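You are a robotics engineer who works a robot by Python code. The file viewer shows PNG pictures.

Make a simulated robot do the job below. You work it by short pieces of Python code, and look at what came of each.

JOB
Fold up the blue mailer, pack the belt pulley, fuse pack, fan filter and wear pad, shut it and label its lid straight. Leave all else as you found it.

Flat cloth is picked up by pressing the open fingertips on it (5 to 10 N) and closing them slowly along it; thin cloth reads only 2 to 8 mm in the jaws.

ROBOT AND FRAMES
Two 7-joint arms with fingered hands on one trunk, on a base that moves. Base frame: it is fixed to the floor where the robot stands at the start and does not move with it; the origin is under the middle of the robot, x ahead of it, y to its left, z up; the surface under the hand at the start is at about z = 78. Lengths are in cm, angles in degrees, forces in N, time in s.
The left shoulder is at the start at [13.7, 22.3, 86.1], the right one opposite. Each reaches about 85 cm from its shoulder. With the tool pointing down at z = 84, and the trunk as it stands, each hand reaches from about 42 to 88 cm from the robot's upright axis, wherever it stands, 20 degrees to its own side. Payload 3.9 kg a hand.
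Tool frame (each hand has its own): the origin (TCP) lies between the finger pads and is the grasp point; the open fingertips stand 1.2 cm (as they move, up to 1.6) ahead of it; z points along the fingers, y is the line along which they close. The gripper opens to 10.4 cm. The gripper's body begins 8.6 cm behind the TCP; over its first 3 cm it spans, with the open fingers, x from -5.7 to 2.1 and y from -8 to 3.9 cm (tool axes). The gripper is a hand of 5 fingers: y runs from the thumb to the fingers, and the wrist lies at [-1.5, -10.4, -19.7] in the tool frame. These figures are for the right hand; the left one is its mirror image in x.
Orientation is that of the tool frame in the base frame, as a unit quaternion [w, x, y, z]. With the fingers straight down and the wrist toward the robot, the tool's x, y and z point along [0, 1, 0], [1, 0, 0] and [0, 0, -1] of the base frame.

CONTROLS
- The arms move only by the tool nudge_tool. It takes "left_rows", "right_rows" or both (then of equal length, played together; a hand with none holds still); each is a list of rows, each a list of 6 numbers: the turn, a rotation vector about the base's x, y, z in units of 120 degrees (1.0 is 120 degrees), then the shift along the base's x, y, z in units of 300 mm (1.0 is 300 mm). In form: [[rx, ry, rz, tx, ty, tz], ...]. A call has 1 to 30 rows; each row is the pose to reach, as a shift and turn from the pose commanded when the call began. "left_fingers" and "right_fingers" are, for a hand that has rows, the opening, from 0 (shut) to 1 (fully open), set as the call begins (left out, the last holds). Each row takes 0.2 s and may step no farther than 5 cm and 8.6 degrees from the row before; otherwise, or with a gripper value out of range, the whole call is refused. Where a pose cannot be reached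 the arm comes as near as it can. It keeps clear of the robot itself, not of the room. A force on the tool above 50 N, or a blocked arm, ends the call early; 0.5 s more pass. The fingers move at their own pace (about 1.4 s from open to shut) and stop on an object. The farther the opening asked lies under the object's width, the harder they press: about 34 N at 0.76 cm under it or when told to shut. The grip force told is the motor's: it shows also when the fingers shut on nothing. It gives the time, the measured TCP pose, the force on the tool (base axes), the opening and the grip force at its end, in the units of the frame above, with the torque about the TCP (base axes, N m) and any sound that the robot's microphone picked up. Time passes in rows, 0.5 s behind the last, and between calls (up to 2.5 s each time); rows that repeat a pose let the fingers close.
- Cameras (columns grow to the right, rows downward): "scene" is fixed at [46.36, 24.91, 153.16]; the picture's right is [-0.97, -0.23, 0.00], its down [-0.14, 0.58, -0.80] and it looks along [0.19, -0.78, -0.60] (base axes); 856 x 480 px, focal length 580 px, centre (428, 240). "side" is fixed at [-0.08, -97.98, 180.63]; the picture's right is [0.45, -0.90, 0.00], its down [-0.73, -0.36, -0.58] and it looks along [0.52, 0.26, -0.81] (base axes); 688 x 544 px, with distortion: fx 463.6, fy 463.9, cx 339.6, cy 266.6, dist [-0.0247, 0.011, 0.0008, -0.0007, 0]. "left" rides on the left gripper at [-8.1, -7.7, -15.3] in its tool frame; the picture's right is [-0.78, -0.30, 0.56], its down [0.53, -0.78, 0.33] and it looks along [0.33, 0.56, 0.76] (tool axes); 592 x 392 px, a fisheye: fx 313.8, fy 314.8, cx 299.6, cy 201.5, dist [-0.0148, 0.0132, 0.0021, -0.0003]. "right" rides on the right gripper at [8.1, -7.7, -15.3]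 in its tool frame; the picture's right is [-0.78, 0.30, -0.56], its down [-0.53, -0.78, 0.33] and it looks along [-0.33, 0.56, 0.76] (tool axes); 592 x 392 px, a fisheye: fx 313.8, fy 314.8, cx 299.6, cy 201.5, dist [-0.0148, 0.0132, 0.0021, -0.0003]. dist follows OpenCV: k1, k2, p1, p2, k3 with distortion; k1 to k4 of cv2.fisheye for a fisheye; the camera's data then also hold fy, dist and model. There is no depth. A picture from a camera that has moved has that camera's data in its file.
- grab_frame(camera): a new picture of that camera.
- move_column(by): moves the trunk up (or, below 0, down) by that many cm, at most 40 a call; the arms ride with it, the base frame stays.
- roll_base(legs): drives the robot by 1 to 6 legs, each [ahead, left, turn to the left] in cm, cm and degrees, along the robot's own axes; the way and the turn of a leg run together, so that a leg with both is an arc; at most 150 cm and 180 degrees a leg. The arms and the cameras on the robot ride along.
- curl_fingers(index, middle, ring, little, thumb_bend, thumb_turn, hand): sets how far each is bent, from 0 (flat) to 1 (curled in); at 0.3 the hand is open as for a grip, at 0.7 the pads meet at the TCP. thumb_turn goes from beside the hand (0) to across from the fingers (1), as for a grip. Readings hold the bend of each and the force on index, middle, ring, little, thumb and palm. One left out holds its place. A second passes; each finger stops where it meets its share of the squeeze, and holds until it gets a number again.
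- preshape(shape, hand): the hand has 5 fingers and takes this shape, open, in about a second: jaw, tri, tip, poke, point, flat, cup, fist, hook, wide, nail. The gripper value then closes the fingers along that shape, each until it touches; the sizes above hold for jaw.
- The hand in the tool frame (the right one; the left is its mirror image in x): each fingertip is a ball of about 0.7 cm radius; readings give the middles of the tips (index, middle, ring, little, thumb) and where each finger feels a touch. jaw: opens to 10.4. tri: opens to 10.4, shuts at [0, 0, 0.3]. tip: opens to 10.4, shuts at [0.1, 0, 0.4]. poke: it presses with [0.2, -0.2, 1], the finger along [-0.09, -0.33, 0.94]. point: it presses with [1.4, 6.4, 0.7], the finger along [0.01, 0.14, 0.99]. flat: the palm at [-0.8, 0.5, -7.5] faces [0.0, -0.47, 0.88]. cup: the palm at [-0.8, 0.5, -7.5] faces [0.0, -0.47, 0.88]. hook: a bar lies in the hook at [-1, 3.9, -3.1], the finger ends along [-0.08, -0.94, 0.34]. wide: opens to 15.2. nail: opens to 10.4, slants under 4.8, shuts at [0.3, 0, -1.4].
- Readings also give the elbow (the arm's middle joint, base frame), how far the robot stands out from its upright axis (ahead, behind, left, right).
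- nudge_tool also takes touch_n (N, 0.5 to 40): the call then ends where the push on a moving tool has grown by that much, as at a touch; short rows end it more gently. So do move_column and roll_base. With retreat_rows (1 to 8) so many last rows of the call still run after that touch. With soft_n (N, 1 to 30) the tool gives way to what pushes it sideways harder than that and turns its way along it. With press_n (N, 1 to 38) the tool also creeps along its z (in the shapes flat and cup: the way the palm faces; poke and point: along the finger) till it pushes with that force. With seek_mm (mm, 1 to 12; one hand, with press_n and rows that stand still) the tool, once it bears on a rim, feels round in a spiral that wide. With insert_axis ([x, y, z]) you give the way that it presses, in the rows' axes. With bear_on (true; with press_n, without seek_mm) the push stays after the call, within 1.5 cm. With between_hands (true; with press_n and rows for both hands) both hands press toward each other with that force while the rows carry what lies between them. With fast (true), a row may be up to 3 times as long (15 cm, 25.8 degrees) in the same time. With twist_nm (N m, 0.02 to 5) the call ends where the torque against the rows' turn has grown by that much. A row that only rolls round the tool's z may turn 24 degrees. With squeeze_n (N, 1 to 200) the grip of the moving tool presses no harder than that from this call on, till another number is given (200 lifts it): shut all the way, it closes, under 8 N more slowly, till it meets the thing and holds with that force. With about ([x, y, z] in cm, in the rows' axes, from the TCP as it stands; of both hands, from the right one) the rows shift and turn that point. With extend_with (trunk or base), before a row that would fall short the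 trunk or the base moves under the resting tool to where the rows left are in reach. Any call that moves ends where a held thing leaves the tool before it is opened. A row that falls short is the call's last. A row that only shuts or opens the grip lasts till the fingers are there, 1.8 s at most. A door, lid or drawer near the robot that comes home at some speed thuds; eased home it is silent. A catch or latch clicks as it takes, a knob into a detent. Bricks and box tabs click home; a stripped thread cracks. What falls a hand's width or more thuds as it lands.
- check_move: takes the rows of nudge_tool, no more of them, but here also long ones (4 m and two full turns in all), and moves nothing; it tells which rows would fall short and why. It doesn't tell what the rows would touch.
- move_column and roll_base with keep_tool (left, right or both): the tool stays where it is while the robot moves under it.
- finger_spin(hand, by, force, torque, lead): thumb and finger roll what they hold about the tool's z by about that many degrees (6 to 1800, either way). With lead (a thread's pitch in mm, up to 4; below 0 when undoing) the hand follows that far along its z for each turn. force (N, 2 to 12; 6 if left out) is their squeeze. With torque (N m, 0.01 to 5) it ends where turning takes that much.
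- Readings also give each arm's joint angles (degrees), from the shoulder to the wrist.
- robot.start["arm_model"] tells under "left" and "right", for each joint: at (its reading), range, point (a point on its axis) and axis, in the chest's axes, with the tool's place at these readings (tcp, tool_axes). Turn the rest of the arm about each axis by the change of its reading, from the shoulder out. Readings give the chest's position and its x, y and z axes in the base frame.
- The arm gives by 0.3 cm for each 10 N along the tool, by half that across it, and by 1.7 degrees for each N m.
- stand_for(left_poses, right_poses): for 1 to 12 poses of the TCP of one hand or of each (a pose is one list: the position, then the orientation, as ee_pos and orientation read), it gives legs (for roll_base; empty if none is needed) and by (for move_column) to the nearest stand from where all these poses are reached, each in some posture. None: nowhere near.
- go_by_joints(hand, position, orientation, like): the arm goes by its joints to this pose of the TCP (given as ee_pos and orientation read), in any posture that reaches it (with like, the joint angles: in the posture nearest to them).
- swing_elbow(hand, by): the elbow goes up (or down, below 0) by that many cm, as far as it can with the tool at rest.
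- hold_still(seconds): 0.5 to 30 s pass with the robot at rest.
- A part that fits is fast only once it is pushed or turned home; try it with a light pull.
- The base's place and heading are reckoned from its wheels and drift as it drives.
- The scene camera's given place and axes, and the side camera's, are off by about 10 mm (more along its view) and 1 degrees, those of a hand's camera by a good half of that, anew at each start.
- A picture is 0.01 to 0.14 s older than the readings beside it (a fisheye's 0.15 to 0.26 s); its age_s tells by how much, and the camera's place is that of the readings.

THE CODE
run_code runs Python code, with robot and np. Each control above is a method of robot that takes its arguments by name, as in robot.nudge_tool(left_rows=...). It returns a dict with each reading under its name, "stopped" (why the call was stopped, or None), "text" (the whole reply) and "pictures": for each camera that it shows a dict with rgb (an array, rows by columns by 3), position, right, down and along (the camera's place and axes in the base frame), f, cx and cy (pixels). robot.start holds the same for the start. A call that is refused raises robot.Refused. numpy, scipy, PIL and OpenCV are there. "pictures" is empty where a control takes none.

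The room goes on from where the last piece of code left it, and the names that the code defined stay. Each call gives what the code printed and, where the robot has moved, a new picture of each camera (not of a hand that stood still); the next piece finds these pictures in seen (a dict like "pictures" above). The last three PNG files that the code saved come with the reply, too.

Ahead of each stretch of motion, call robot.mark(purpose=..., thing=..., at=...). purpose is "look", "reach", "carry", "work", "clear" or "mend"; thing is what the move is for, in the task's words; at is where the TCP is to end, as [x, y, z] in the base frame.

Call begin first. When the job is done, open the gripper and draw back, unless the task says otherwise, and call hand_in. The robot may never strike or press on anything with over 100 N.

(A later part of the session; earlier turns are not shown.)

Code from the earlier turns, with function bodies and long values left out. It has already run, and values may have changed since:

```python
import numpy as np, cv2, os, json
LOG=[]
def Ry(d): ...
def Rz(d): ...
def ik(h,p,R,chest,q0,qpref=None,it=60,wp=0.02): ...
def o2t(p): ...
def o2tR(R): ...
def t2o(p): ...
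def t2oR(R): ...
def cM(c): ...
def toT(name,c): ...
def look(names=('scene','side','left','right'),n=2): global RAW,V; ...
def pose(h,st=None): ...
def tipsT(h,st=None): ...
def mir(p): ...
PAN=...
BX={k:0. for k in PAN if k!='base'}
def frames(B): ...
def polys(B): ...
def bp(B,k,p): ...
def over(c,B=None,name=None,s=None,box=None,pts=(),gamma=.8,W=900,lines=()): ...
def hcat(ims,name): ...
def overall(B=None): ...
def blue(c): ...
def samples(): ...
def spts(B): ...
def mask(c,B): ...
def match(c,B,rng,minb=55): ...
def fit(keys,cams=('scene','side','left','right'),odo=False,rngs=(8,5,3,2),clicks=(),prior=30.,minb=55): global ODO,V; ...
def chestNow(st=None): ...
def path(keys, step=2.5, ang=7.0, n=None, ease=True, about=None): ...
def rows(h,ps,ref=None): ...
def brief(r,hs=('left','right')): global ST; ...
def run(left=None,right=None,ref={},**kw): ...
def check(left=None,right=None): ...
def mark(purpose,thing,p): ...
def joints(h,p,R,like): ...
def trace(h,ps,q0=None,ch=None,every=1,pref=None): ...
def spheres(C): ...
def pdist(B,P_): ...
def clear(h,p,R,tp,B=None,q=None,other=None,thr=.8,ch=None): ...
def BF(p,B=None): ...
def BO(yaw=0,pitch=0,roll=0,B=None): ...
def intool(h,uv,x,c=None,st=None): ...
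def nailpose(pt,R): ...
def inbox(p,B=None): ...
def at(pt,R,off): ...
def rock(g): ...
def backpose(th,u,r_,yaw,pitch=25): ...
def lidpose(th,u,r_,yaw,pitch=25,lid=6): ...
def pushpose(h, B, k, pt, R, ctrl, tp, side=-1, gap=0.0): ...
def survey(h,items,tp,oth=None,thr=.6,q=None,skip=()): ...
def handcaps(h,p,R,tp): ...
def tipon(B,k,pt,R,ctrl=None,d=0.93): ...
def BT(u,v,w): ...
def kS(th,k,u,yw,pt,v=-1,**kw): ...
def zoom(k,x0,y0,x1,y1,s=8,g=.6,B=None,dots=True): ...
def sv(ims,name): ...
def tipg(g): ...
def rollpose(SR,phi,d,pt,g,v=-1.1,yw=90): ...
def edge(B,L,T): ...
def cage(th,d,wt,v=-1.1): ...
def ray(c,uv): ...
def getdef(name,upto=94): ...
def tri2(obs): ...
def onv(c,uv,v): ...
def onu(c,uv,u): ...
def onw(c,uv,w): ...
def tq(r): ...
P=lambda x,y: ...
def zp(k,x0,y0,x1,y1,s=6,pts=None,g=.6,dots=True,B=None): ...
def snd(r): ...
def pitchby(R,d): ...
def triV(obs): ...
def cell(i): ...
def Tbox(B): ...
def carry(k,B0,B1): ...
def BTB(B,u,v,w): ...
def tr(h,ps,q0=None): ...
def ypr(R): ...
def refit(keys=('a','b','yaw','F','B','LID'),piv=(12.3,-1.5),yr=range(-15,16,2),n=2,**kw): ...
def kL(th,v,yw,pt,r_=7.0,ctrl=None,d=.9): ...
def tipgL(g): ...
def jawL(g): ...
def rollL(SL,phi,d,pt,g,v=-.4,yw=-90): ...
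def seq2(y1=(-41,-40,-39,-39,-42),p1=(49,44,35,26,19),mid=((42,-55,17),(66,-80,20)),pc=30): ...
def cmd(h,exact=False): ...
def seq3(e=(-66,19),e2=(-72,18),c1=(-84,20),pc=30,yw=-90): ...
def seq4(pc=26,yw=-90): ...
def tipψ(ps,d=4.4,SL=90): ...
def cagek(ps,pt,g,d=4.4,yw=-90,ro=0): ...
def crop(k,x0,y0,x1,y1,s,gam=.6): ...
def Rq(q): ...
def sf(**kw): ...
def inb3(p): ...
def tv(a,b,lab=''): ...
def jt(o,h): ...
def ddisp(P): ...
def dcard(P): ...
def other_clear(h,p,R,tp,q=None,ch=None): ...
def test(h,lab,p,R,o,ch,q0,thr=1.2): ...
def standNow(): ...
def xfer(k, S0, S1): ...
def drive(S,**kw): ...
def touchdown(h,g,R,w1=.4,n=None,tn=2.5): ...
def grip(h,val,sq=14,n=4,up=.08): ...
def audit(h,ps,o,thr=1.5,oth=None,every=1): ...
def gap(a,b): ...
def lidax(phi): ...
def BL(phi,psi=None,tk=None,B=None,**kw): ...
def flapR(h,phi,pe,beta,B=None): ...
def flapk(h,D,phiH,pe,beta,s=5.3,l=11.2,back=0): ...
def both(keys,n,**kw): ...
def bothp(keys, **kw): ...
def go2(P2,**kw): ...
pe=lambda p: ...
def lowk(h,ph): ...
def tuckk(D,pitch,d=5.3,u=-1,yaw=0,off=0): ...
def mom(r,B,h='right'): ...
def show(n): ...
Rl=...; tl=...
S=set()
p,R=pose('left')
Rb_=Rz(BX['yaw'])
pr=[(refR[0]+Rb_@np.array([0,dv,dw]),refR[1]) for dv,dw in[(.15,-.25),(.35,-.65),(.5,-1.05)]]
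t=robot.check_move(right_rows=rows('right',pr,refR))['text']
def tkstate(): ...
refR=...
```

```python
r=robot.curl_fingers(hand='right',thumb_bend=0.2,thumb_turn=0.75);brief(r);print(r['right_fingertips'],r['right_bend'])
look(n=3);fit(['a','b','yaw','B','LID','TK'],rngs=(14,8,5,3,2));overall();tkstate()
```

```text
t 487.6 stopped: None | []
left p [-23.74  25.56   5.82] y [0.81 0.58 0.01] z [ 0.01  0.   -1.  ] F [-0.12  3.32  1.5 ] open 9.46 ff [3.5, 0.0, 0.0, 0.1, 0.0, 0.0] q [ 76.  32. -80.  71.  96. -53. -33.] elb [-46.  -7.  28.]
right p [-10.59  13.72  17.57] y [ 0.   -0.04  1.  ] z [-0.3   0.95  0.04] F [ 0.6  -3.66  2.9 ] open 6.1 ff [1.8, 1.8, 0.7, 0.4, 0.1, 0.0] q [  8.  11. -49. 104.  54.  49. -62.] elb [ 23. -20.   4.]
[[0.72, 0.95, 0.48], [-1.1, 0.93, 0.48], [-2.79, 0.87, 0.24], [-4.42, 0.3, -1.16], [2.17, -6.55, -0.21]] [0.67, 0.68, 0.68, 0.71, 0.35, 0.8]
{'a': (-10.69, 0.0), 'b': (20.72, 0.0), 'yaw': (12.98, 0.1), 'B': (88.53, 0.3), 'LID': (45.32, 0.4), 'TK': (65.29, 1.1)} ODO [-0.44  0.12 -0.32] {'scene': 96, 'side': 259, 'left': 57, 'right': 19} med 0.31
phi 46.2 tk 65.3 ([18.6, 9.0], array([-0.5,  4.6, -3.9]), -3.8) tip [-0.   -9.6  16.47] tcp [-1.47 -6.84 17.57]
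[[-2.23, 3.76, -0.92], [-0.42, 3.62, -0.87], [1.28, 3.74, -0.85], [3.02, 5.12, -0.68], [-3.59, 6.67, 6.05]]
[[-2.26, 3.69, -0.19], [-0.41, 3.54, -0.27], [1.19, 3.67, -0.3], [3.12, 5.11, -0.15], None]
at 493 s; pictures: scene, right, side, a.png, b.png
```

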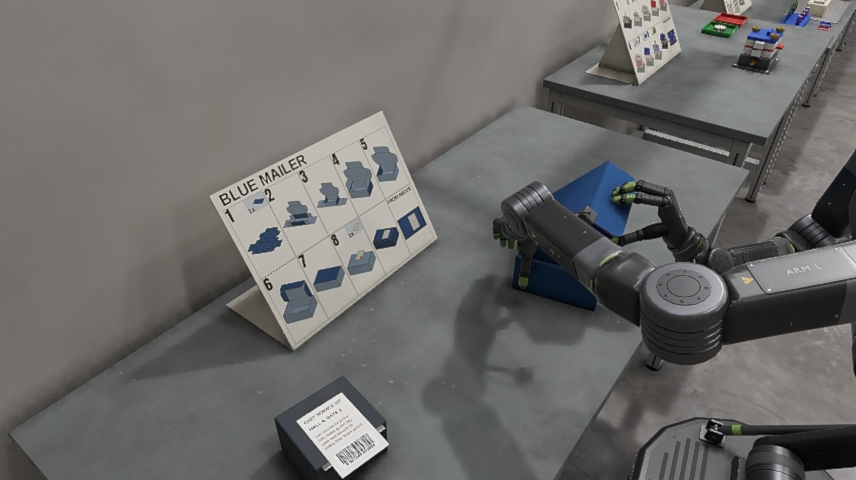

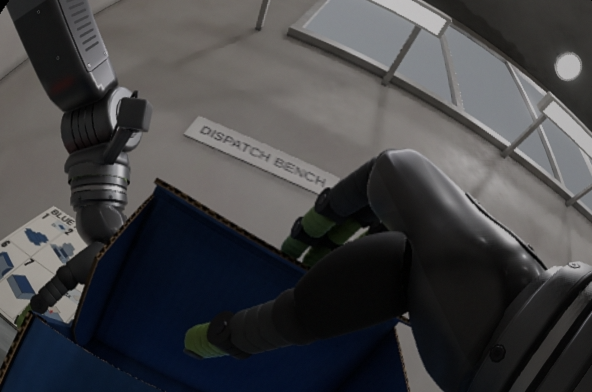

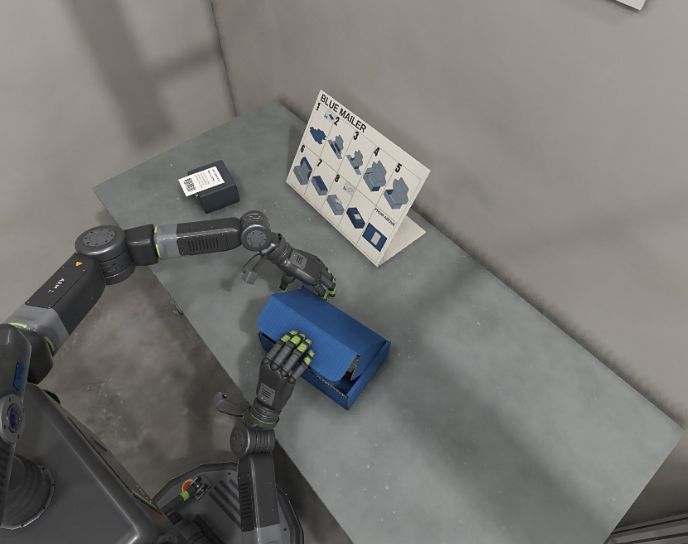

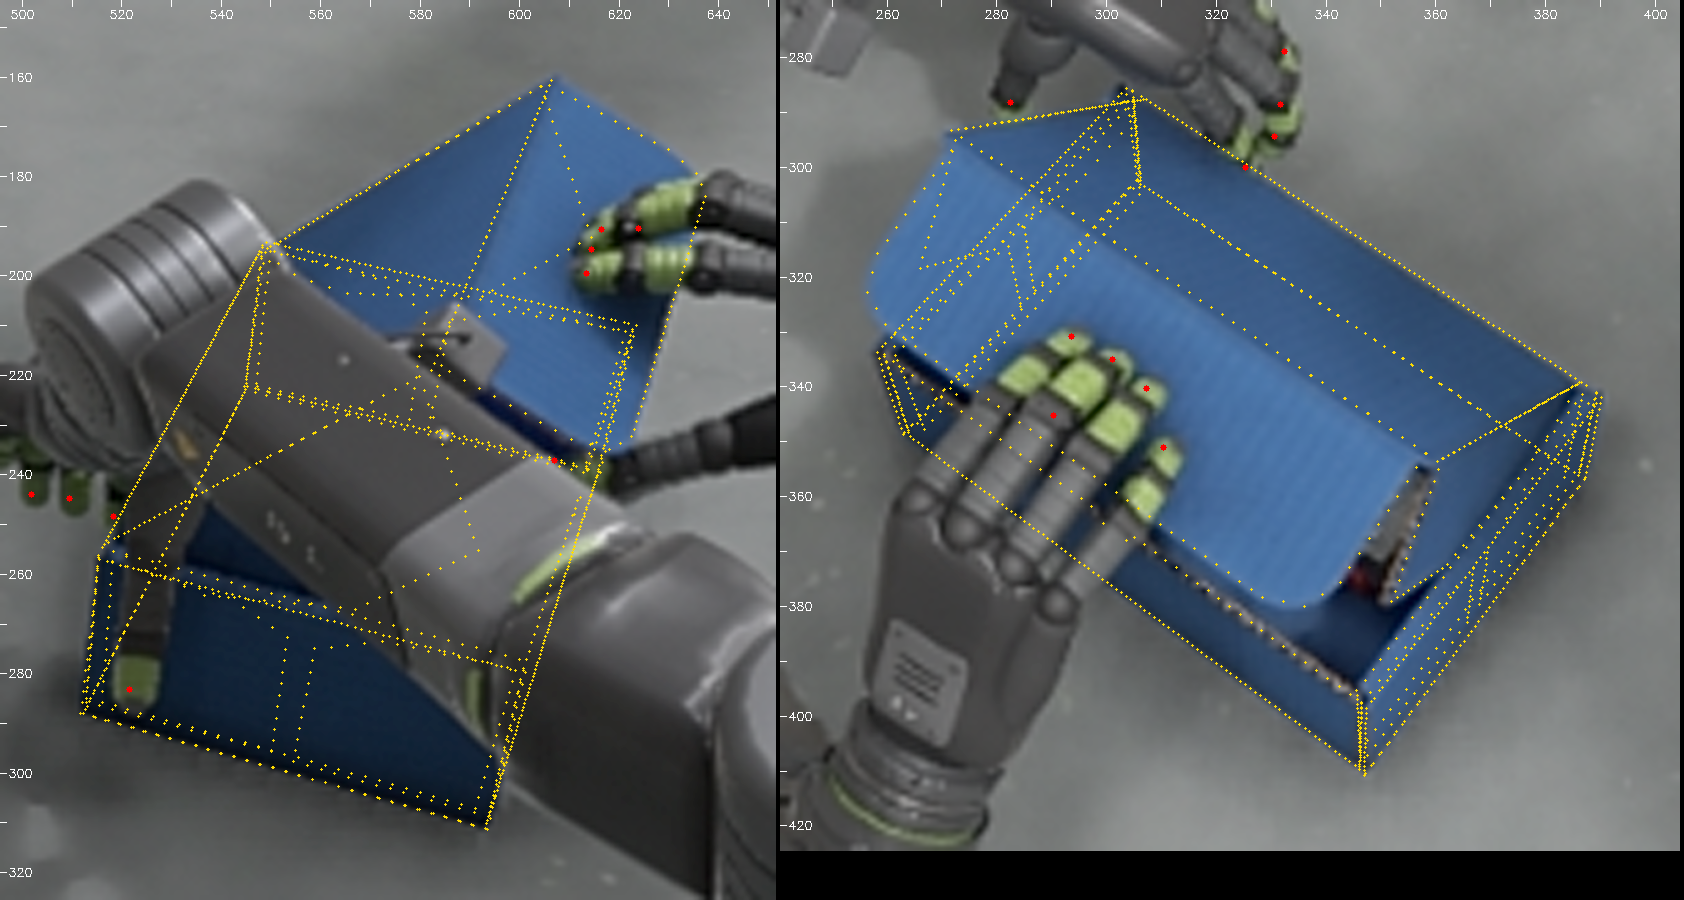

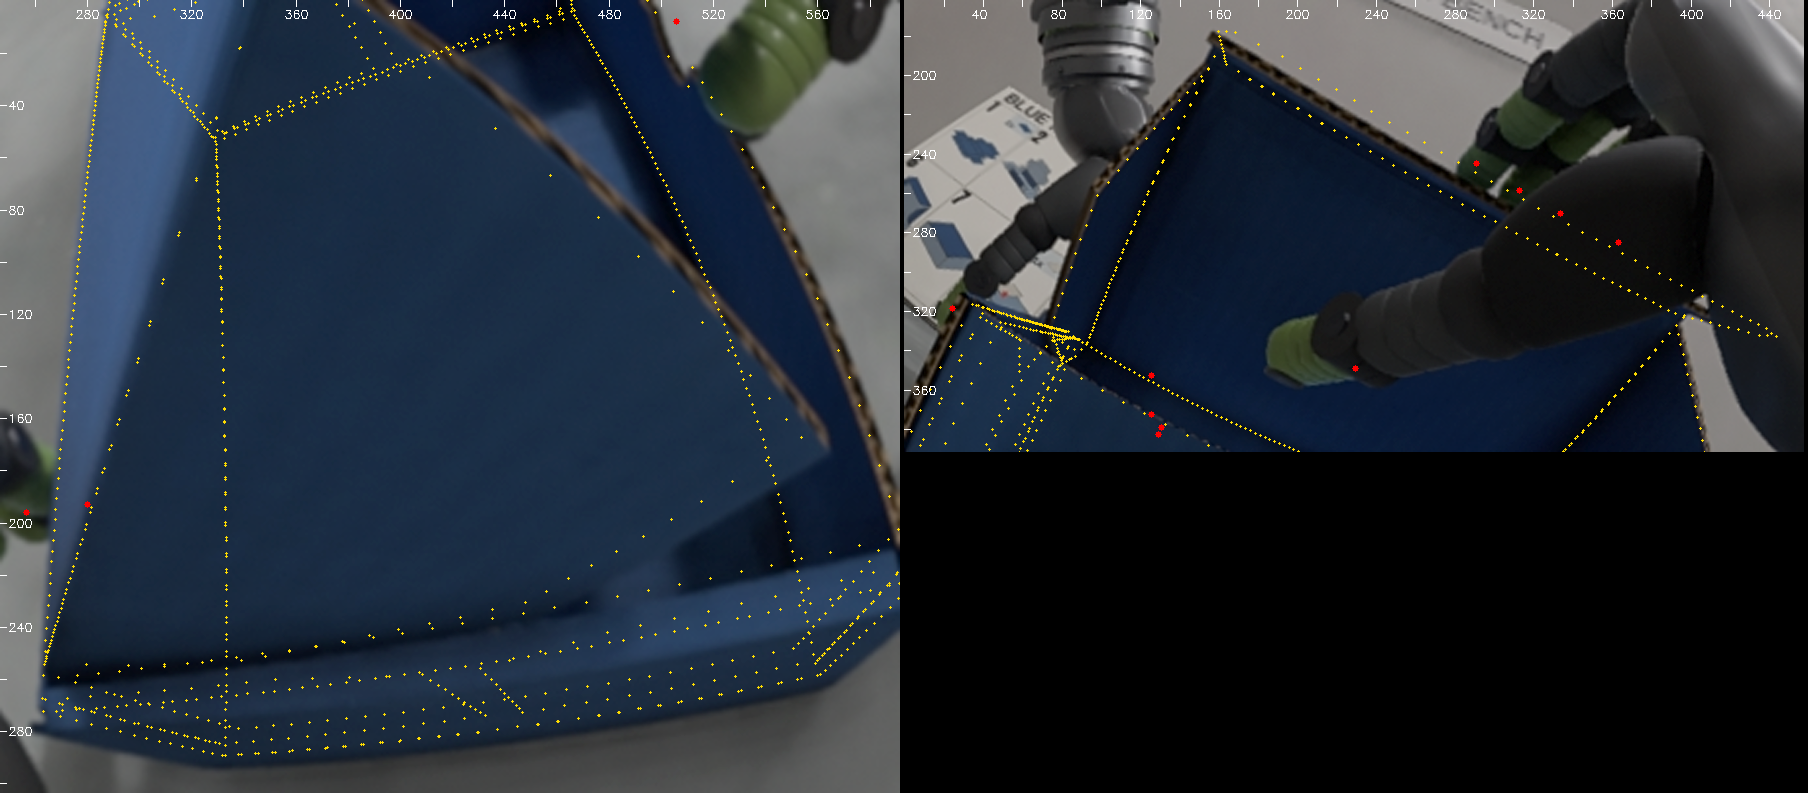

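```python
import re,ast
def tipsNow(h):
    t=robot.check_move(**{h+'_rows':[[0]*6]})['text'];m=re.search(r'base frame\): (\[\[.*?\]\])',t);P_=np.array([o2t(x) for x in ast.literal_eval(m.group(1))]);p,R=pose(h);return (P_-p)@R
TPR=tipsNow('right');print(TPR.round(1))
refR=cmd('right');print(inbox(refR[0]).round(2),inbox(pose('right')[0]).round(2))
PM=np.array([-1.1,.93,.48]);p,R=pose('right');Rl,tl=frames(BX)['TK'];x0=(p+R@PM-tl)@Rl;print(x0)
rel0=(46.2-65.3)+(92-90)
def pushk(ph,tk,pt,yw=5,dv=0,d=None,u=-.6):
    D=BL(ph,88,tk);Rl,tl=frames(D)['TK'];rel=(ph-tk)+(pt-90)
    dd=d if d is not None else x0[1]-31.4+.55*np.radians(rel-rel0)
    R=BO(yw,pt);c=tl+Rl@np.array([u,31.4+dd,x0[2]])+Rz(BX['yaw'])@[0,dv,0]
    return (c-R@PM,R),D,dd
seqP=[(46,73,90,.1),(45.3,81,90,.15),(44,89,89,.2),(42.3,96,88,.2),(40.3,102,86,.2),(38,107,84,.2),(35.5,110,82,.2),(32,111,80,.2),(28,110,78,.2),(24,108,76,.2),(20,106,74,.2),(16,103,72,.2)]
q=np.array(ST['right_joint angles']);KP=[]
for ph,tk,pt,dv in seqP:
    k,D,dd=pushk(ph,tk,pt,dv=dv);q,e,er,pts=ik('right',*k,chestNow(),q);KP.append(k)
    print(ph,tk,round(dd,2),inbox(k[0]).round(2),'tip',inbox(bp(D,'TK',(0,38.8))).round(2)[1:],q.round(),round(e,1),{a:b for a,b in clear('right',*k,TPR,D,q,None,2.0).items() if not a.endswith(('TK','LID')) or a[0]!='f'})
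print(robot.check_move(right_rows=rows('right',KP,refR))['text'][:300])
```

```text
[[ 0.6  0.6  0.4]
 [-1.1  0.7  0.5]
 [-2.7  0.7  0.2]
 [-4.4  0.2 -1.2]
 [ 3.9 -6.7 -0.7]]
[-1.54 -6.9  17.39] [-1.47 -6.84 17.57]
[-0.42 35.02 -0.87]
46 73 3.53 [-1.65 -6.65 17.11] tip [-9.23 15.51] [  8.  11. -49. 104.  58.  48. -64.] 0.0 {'th/F': 1.9}
45.3 81 3.45 [-1.65 -6.5  16.5 ] tip [-8.78 14.42] [  9.  12. -50. 103.  58.  49. -64.] 0.0 {'th/F': 1.4}
44 89 3.35 [-1.65 -6.39 15.81] tip [-8.25 13.25] [  9.  12. -51. 103.  59.  50. -64.] 0.0 {'th/F': 0.7, 'wr/table': 1.8}
42.3 96 3.25 [-1.65 -6.37 15.13] tip [-7.72 12.18] [  9.  13. -51. 102.  61.  50. -65.] 0.0 {'th/F': 0.0, 'wr/table': 1.7}
40.3 102 3.16 [-1.65 -6.4  14.47] tip [-7.21 11.22] [  9.  13. -51. 103.  63.  49. -66.] 0.0 {'th/F': -0.6, 'wr/table': 1.9}
38 107 3.07 [-1.65 -6.47 13.82] tip [-6.74 10.34] [  8.  13. -51. 104.  65.  48. -68.] 0.0 {'th/F': -0.7}
35.5 110 3.0 [-1.64 -6.64 13.2 ] tip [-6.48  9.58] [  7.  13. -51. 104.  67.  48. -70.] 0.0 {'th/F': -0.3}
32 111 2.93 [-1.64 -6.97 12.37] tip [-6.44  8.65] [  7.  14. -52. 105.  69.  47. -72.] 0.0 {'th/F': 0.3}
28 110 2.89 [-1.64 -7.39 11.42] tip [-6.6   7.64] [  6.  14. -52. 106.  71.  47. -74.] 0.0 {'th/F': 0.9}
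24 108 2.85 [-1.64 -7.8  10.46] tip [-6.82  6.63] [  5.  14. -52. 106.  73.  47. -75.] 0.0 {'th/F': 1.6}
20 106 2.81 [-1.63 -8.13  9.48] tip [-6.98  5.6 ] [  4.  14. -52. 106.  75.  47. -76.] 0.0 {'f3/F': 1.7, 'f0/F': 1.6, 'f2/F': 1.8, 'f1/F': 1.8}
16 103 2.78 [-1.63 -8.45  8.48] tip [-7.18  4.56] [  3.  14. -52. 106.  76.  46. -78.] 0.0 {'f3/F': 1.0, 'f0/F': 0.6, 'f2/F': 0.7, 'f1/F': 0.7, 'th/table': 1.5}
every row is in reach
right fingertips at the last pose, as now bent (base frame): [[32.1, -70.0, 87.3], [32.0, -71.7, 87.4], [31.6, -73.4, 87.4], [30.0, -75.0, 87.3], [29.1, -66.4, 80.6]]
at 496 s; pictures: scene, side
```

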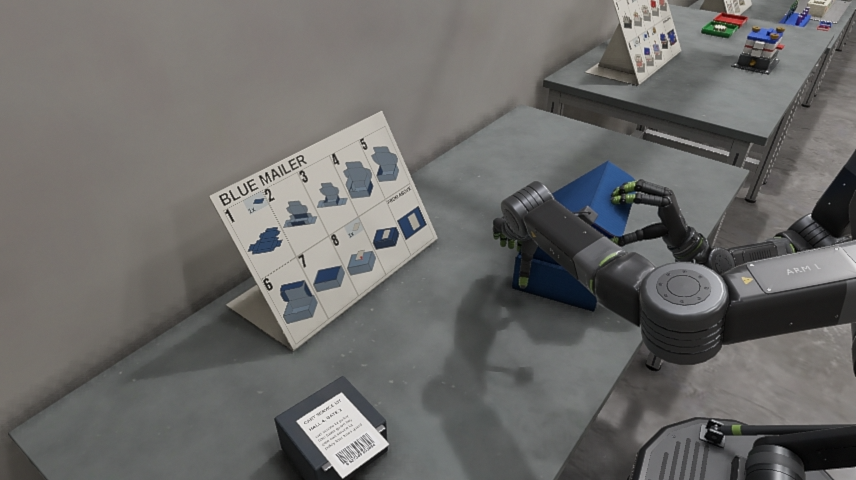

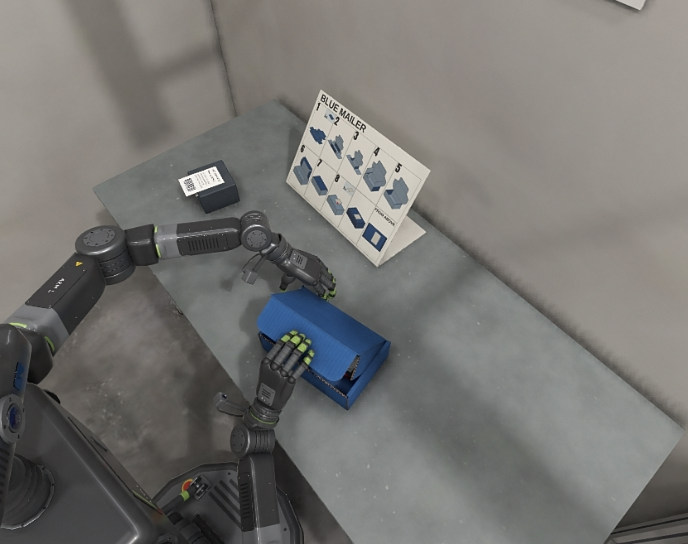

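```python
PM=np.array([-1.1,.72,.48]);p,R=pose('right');x0=(p+R@PM-tl)@Rl;print(x0);x0[2]=-.8
seqP=[(45.8,74,89,.1),(45,81,86,.15),(43.8,88,82,.2),(42,94,78,.2),(39.8,99,75,.2),(37.3,104,73,.2),(34.5,108,72,.2),(31.5,110,71,.2),(28,110,71,.2),(24,108,71,.2),(20,106,71,.2),(16,103,71,.2)]
q=np.array(ST['right_joint angles']);KP=[]
for ph,tk,pt,dv in seqP:
    k,D,dd=pushk(ph,tk,pt,dv=dv);q,e,er,pts=ik('right',*k,chestNow(),q);KP.append(k)
    print(ph,tk,round(dd,2),inbox(k[0]).round(2),'tip',inbox(bp(D,'TK',(0,38.8))).round(2)[1:],q.round(),round(e,1),{a:b for a,b in clear('right',*k,TPR,D,q,None,2.0).items() if not a.endswith(('TK','LID')) or a[0]!='f'})
print(robot.check_move(right_rows=rows('right',KP,refR))['text'][:300]);print(robot.start['arm_model']['right'] if 0 else '')
```

```text
[-0.42 35.08 -0.67]
45.8 74 3.57 [-1.65 -6.69 17.14] tip [-9.2  15.33] [  7.  11. -48. 105.  59.  46. -65.] 0.0 {'th/F': 2.0}
45 81 3.47 [-1.65 -6.58 16.6 ] tip [-8.82 14.33] [  7.  11. -48. 107.  63.  44. -69.] 0.0 {'th/F': 1.5}
43.8 88 3.35 [-1.65 -6.49 16.04] tip [-8.36 13.29] [  5.  11. -47. 109.  69.  41. -75.] 0.0 {'th/F': 1.1}
42 94 3.23 [-1.64 -6.53 15.42] tip [-7.95 12.25] [  4.  10. -46. 111.  75.  39. -81.] 0.0 {'th/F': 0.8}
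39.8 99 3.14 [-1.64 -6.62 14.78] tip [-7.57 11.28] [  3.  10. -46. 113.  80.  38. -87.] 0.0 {'th/F': 0.7}
37.3 104 3.05 [-1.64 -6.71 14.07] tip [-7.14 10.3 ] [  3.  10. -46. 113.  84.  39. -89.] 0.0 {'th/F': 0.8}
34.5 108 2.97 [-1.64 -6.84 13.33] tip [-6.76  9.39] [  4.  11. -47. 113.  85.  40. -90.] 0.0 {'th/F': 1.0}
31.5 110 2.91 [-1.64 -7.05 12.58] tip [-6.58  8.55] [  4.  12. -48. 112.  86.  41. -90.] 0.0 {'th/F': 1.4}
28 110 2.88 [-1.64 -7.35 11.71] tip [-6.6   7.64] [  4.  13. -49. 111.  85.  42. -88.] 0.0 {'th/F': 1.7}
24 108 2.86 [-1.64 -7.73 10.71] tip [-6.82  6.63] [  4.  13. -51. 110.  83.  44. -85.] 0.0 {}
20 106 2.84 [-1.64 -8.04  9.68] tip [-6.98  5.6 ] [  4.  14. -52. 109.  81.  45. -83.] 0.0 {'f3/F': 1.9, 'f0/F': 1.8, 'f2/F': 2.0, 'f1/F': 1.9}
16 103 2.83 [-1.64 -8.32  8.64] tip [-7.18  4.56] [  4.  15. -53. 107.  79.  46. -80.] 0.0 {'f3/F': 1.1, 'f0/F': 0.7, 'f2/F': 0.9, 'f1/F': 0.9, 'th/table': 1.7}
every row is in reach
right fingertips at the last pose, as now bent (base frame): [[32.2, -70.1, 87.5], [32.2, -71.8, 87.5], [31.7, -73.4, 87.5], [30.1, -75.0, 87.5], [29.1, -66.4, 80.9]]
at 498 s; pictures: scene, side
```

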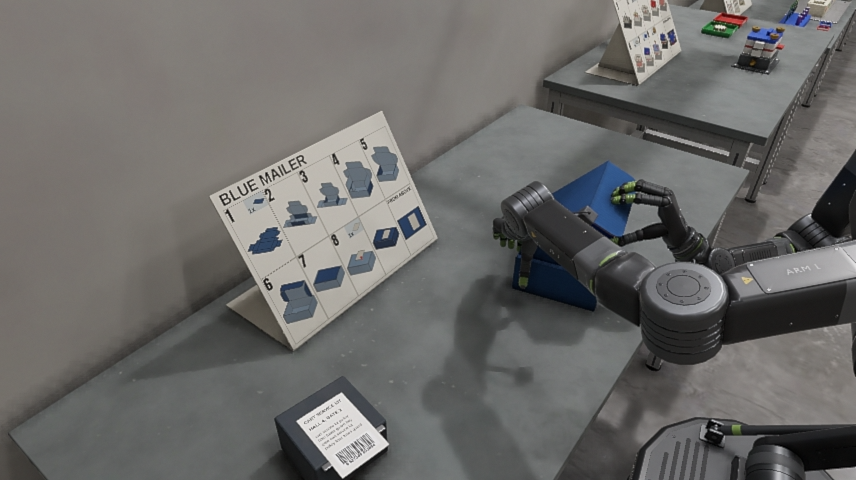

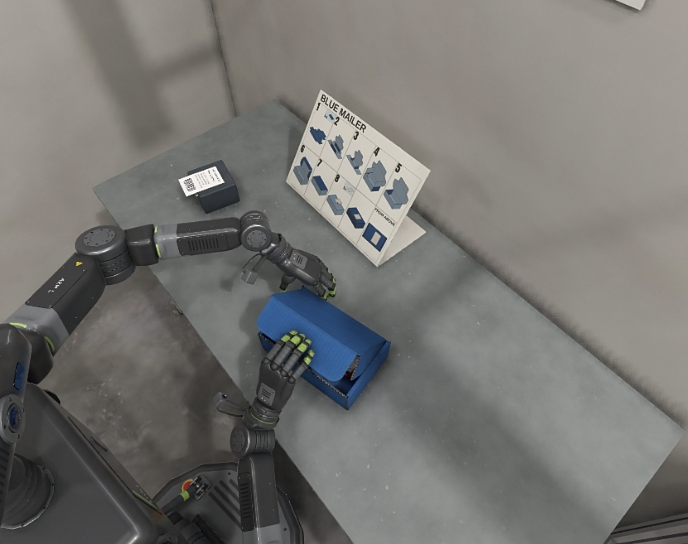

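```python
pr=KP[:7];mark('work',"tuck flap of the mailer's lid",KP[10][0])
r=run(right=pr,ref={'right':refR},touch_n=14);snd(r);print(r['right_fingertips'],r.get('left_touch'),r['left_finger forces']);refR=pr[-1] if not r['stopped'] else cmd('right')
BX.update(BL(35,88,104));look(n=3);fit(['a','b','yaw','B','LID','TK'],rngs=(14,8,5,3,2));overall();tkstate()
```

```text
t 501.2 stopped: None | ["right joints allow a turn about the tool's z of: [20.0, -90.0]"]
right p [-10.81  13.61  13.45] y [-0.09  0.29  0.95] z [-0.29  0.9  -0.31] F [ 1.69 -4.17  3.5 ] open 6.63 ff [0.1, 5.3, 0.0, 0.0, 0.0, 0.0] q [ -0.   7. -43. 113.  81.  34. -90.] elb [ 21. -25.   4.]
[]
[[0.64, 0.72, 0.35], [-1.1, 1.01, 0.42], [-2.79, 0.87, 0.24], [-4.42, 0.3, -1.16], [3.91, -6.64, -0.6]] [[-1.25, 4.42, -2.03], None, None, None, None] [4.5, 0.1, 0.0, 0.0, 0.0, 0.1]
{'a': (-10.76, 0.0), 'b': (20.96, 0.0), 'yaw': (14.24, 0.1), 'B': (89.02, 0.4), 'LID': (53.39, 0.5), 'TK': (106.88, 1.6)} ODO [-0.44  0.12 -0.32] {'scene': 100, 'side': 269, 'left': 58, 'right': 28} med 0.45
phi 37.6 tk 106.9 ([18.9, 19.7], array([-0.6,  4.5, -3.5]), -7.8) tip [-0.   -6.85 10.24] tcp [-1.86 -7.12 13.45]
[[-2.53, 3.78, -1.11], [-0.8, 3.45, -0.95], [0.9, 3.56, -1.02], [2.62, 4.16, -2.29], [-5.6, 11.24, -1.91]]
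[None, [-0.34, 3.69, -0.25], None, None, None]
at 506 s; pictures: scene, right, side, a.png, b.png
```

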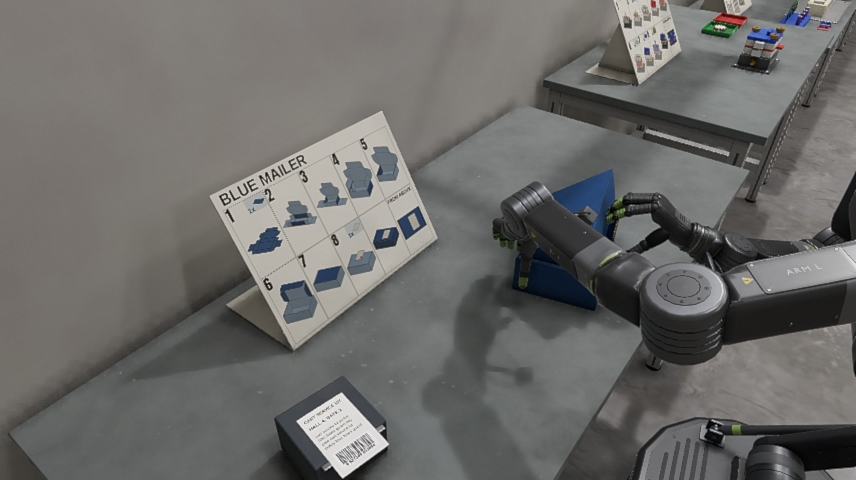

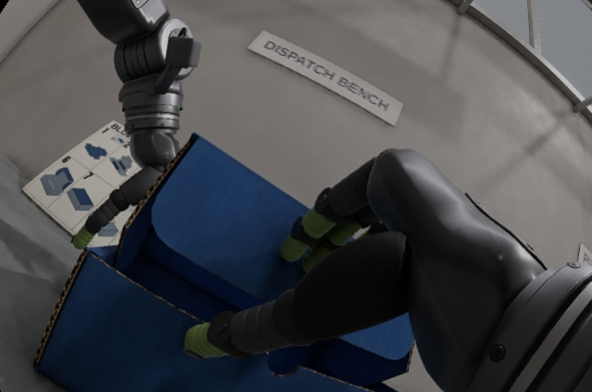

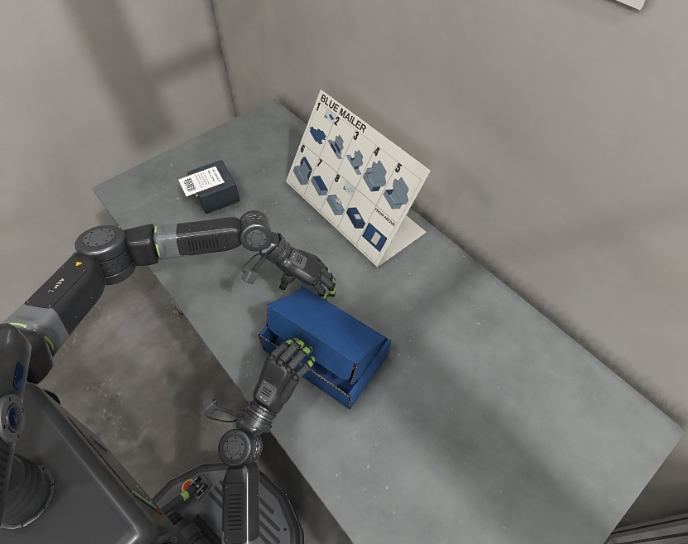

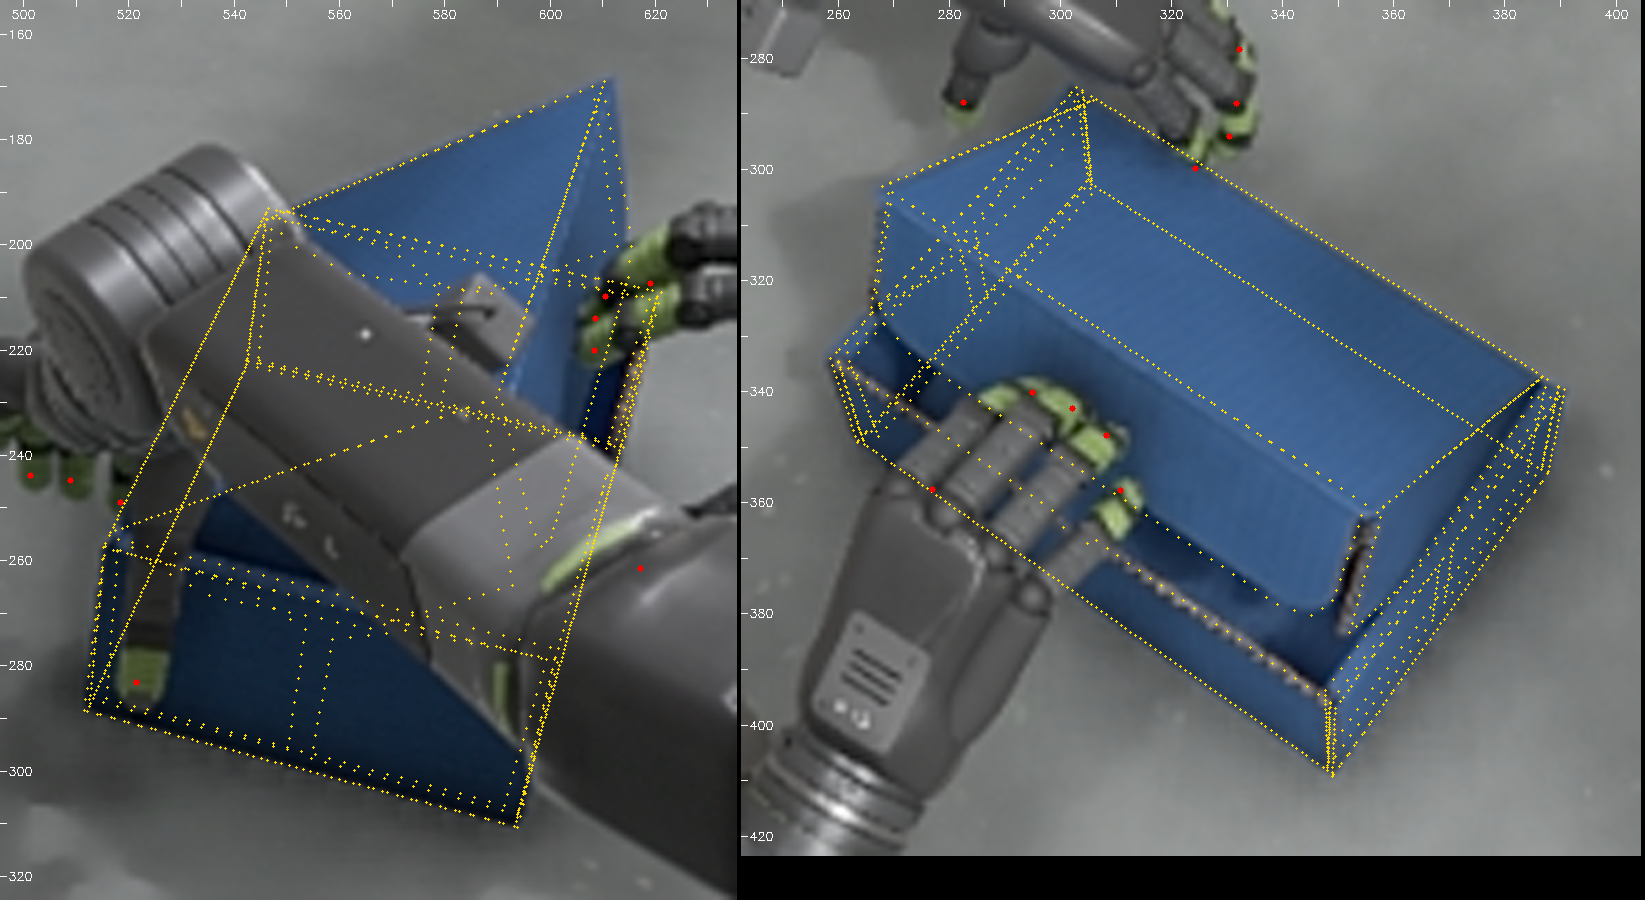

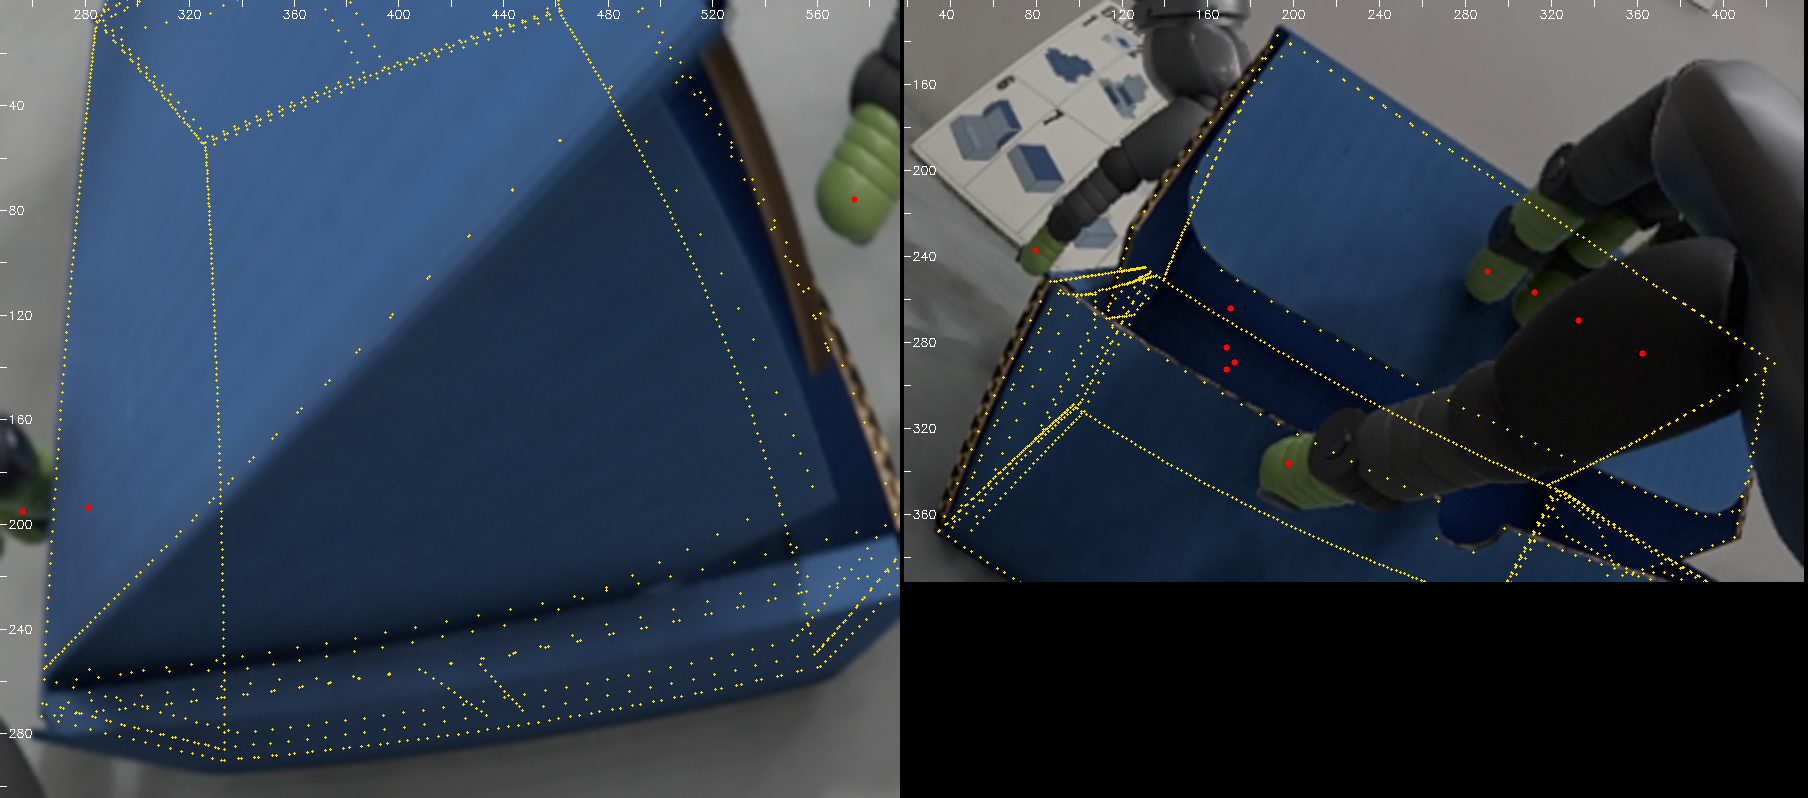

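```python
print({k:inbox(V[k]['position'] if 'position' in V[k] else V[k]['p']).round(1) for k in V})
sv([zp('left',470,0,592,240,5,dots=False),zp('right',70,130,290,340,5,dots=False)],'d1.png')
sv([zp('side',250,300,370,415,9,dots=False),zp('scene',580,160,650,260,9,dots=False)],'d2.png')
```

```text
{'scene': array([-99. , -10.1,  76.5]), 'side': array([ 30.6, -36.3, 102.2]), 'left': array([-15.5,  -2.9,  20.5]), 'right': array([ -8.6, -24.9,  11.1])}
at 506 s; pictures: d1.png, d2.png
```

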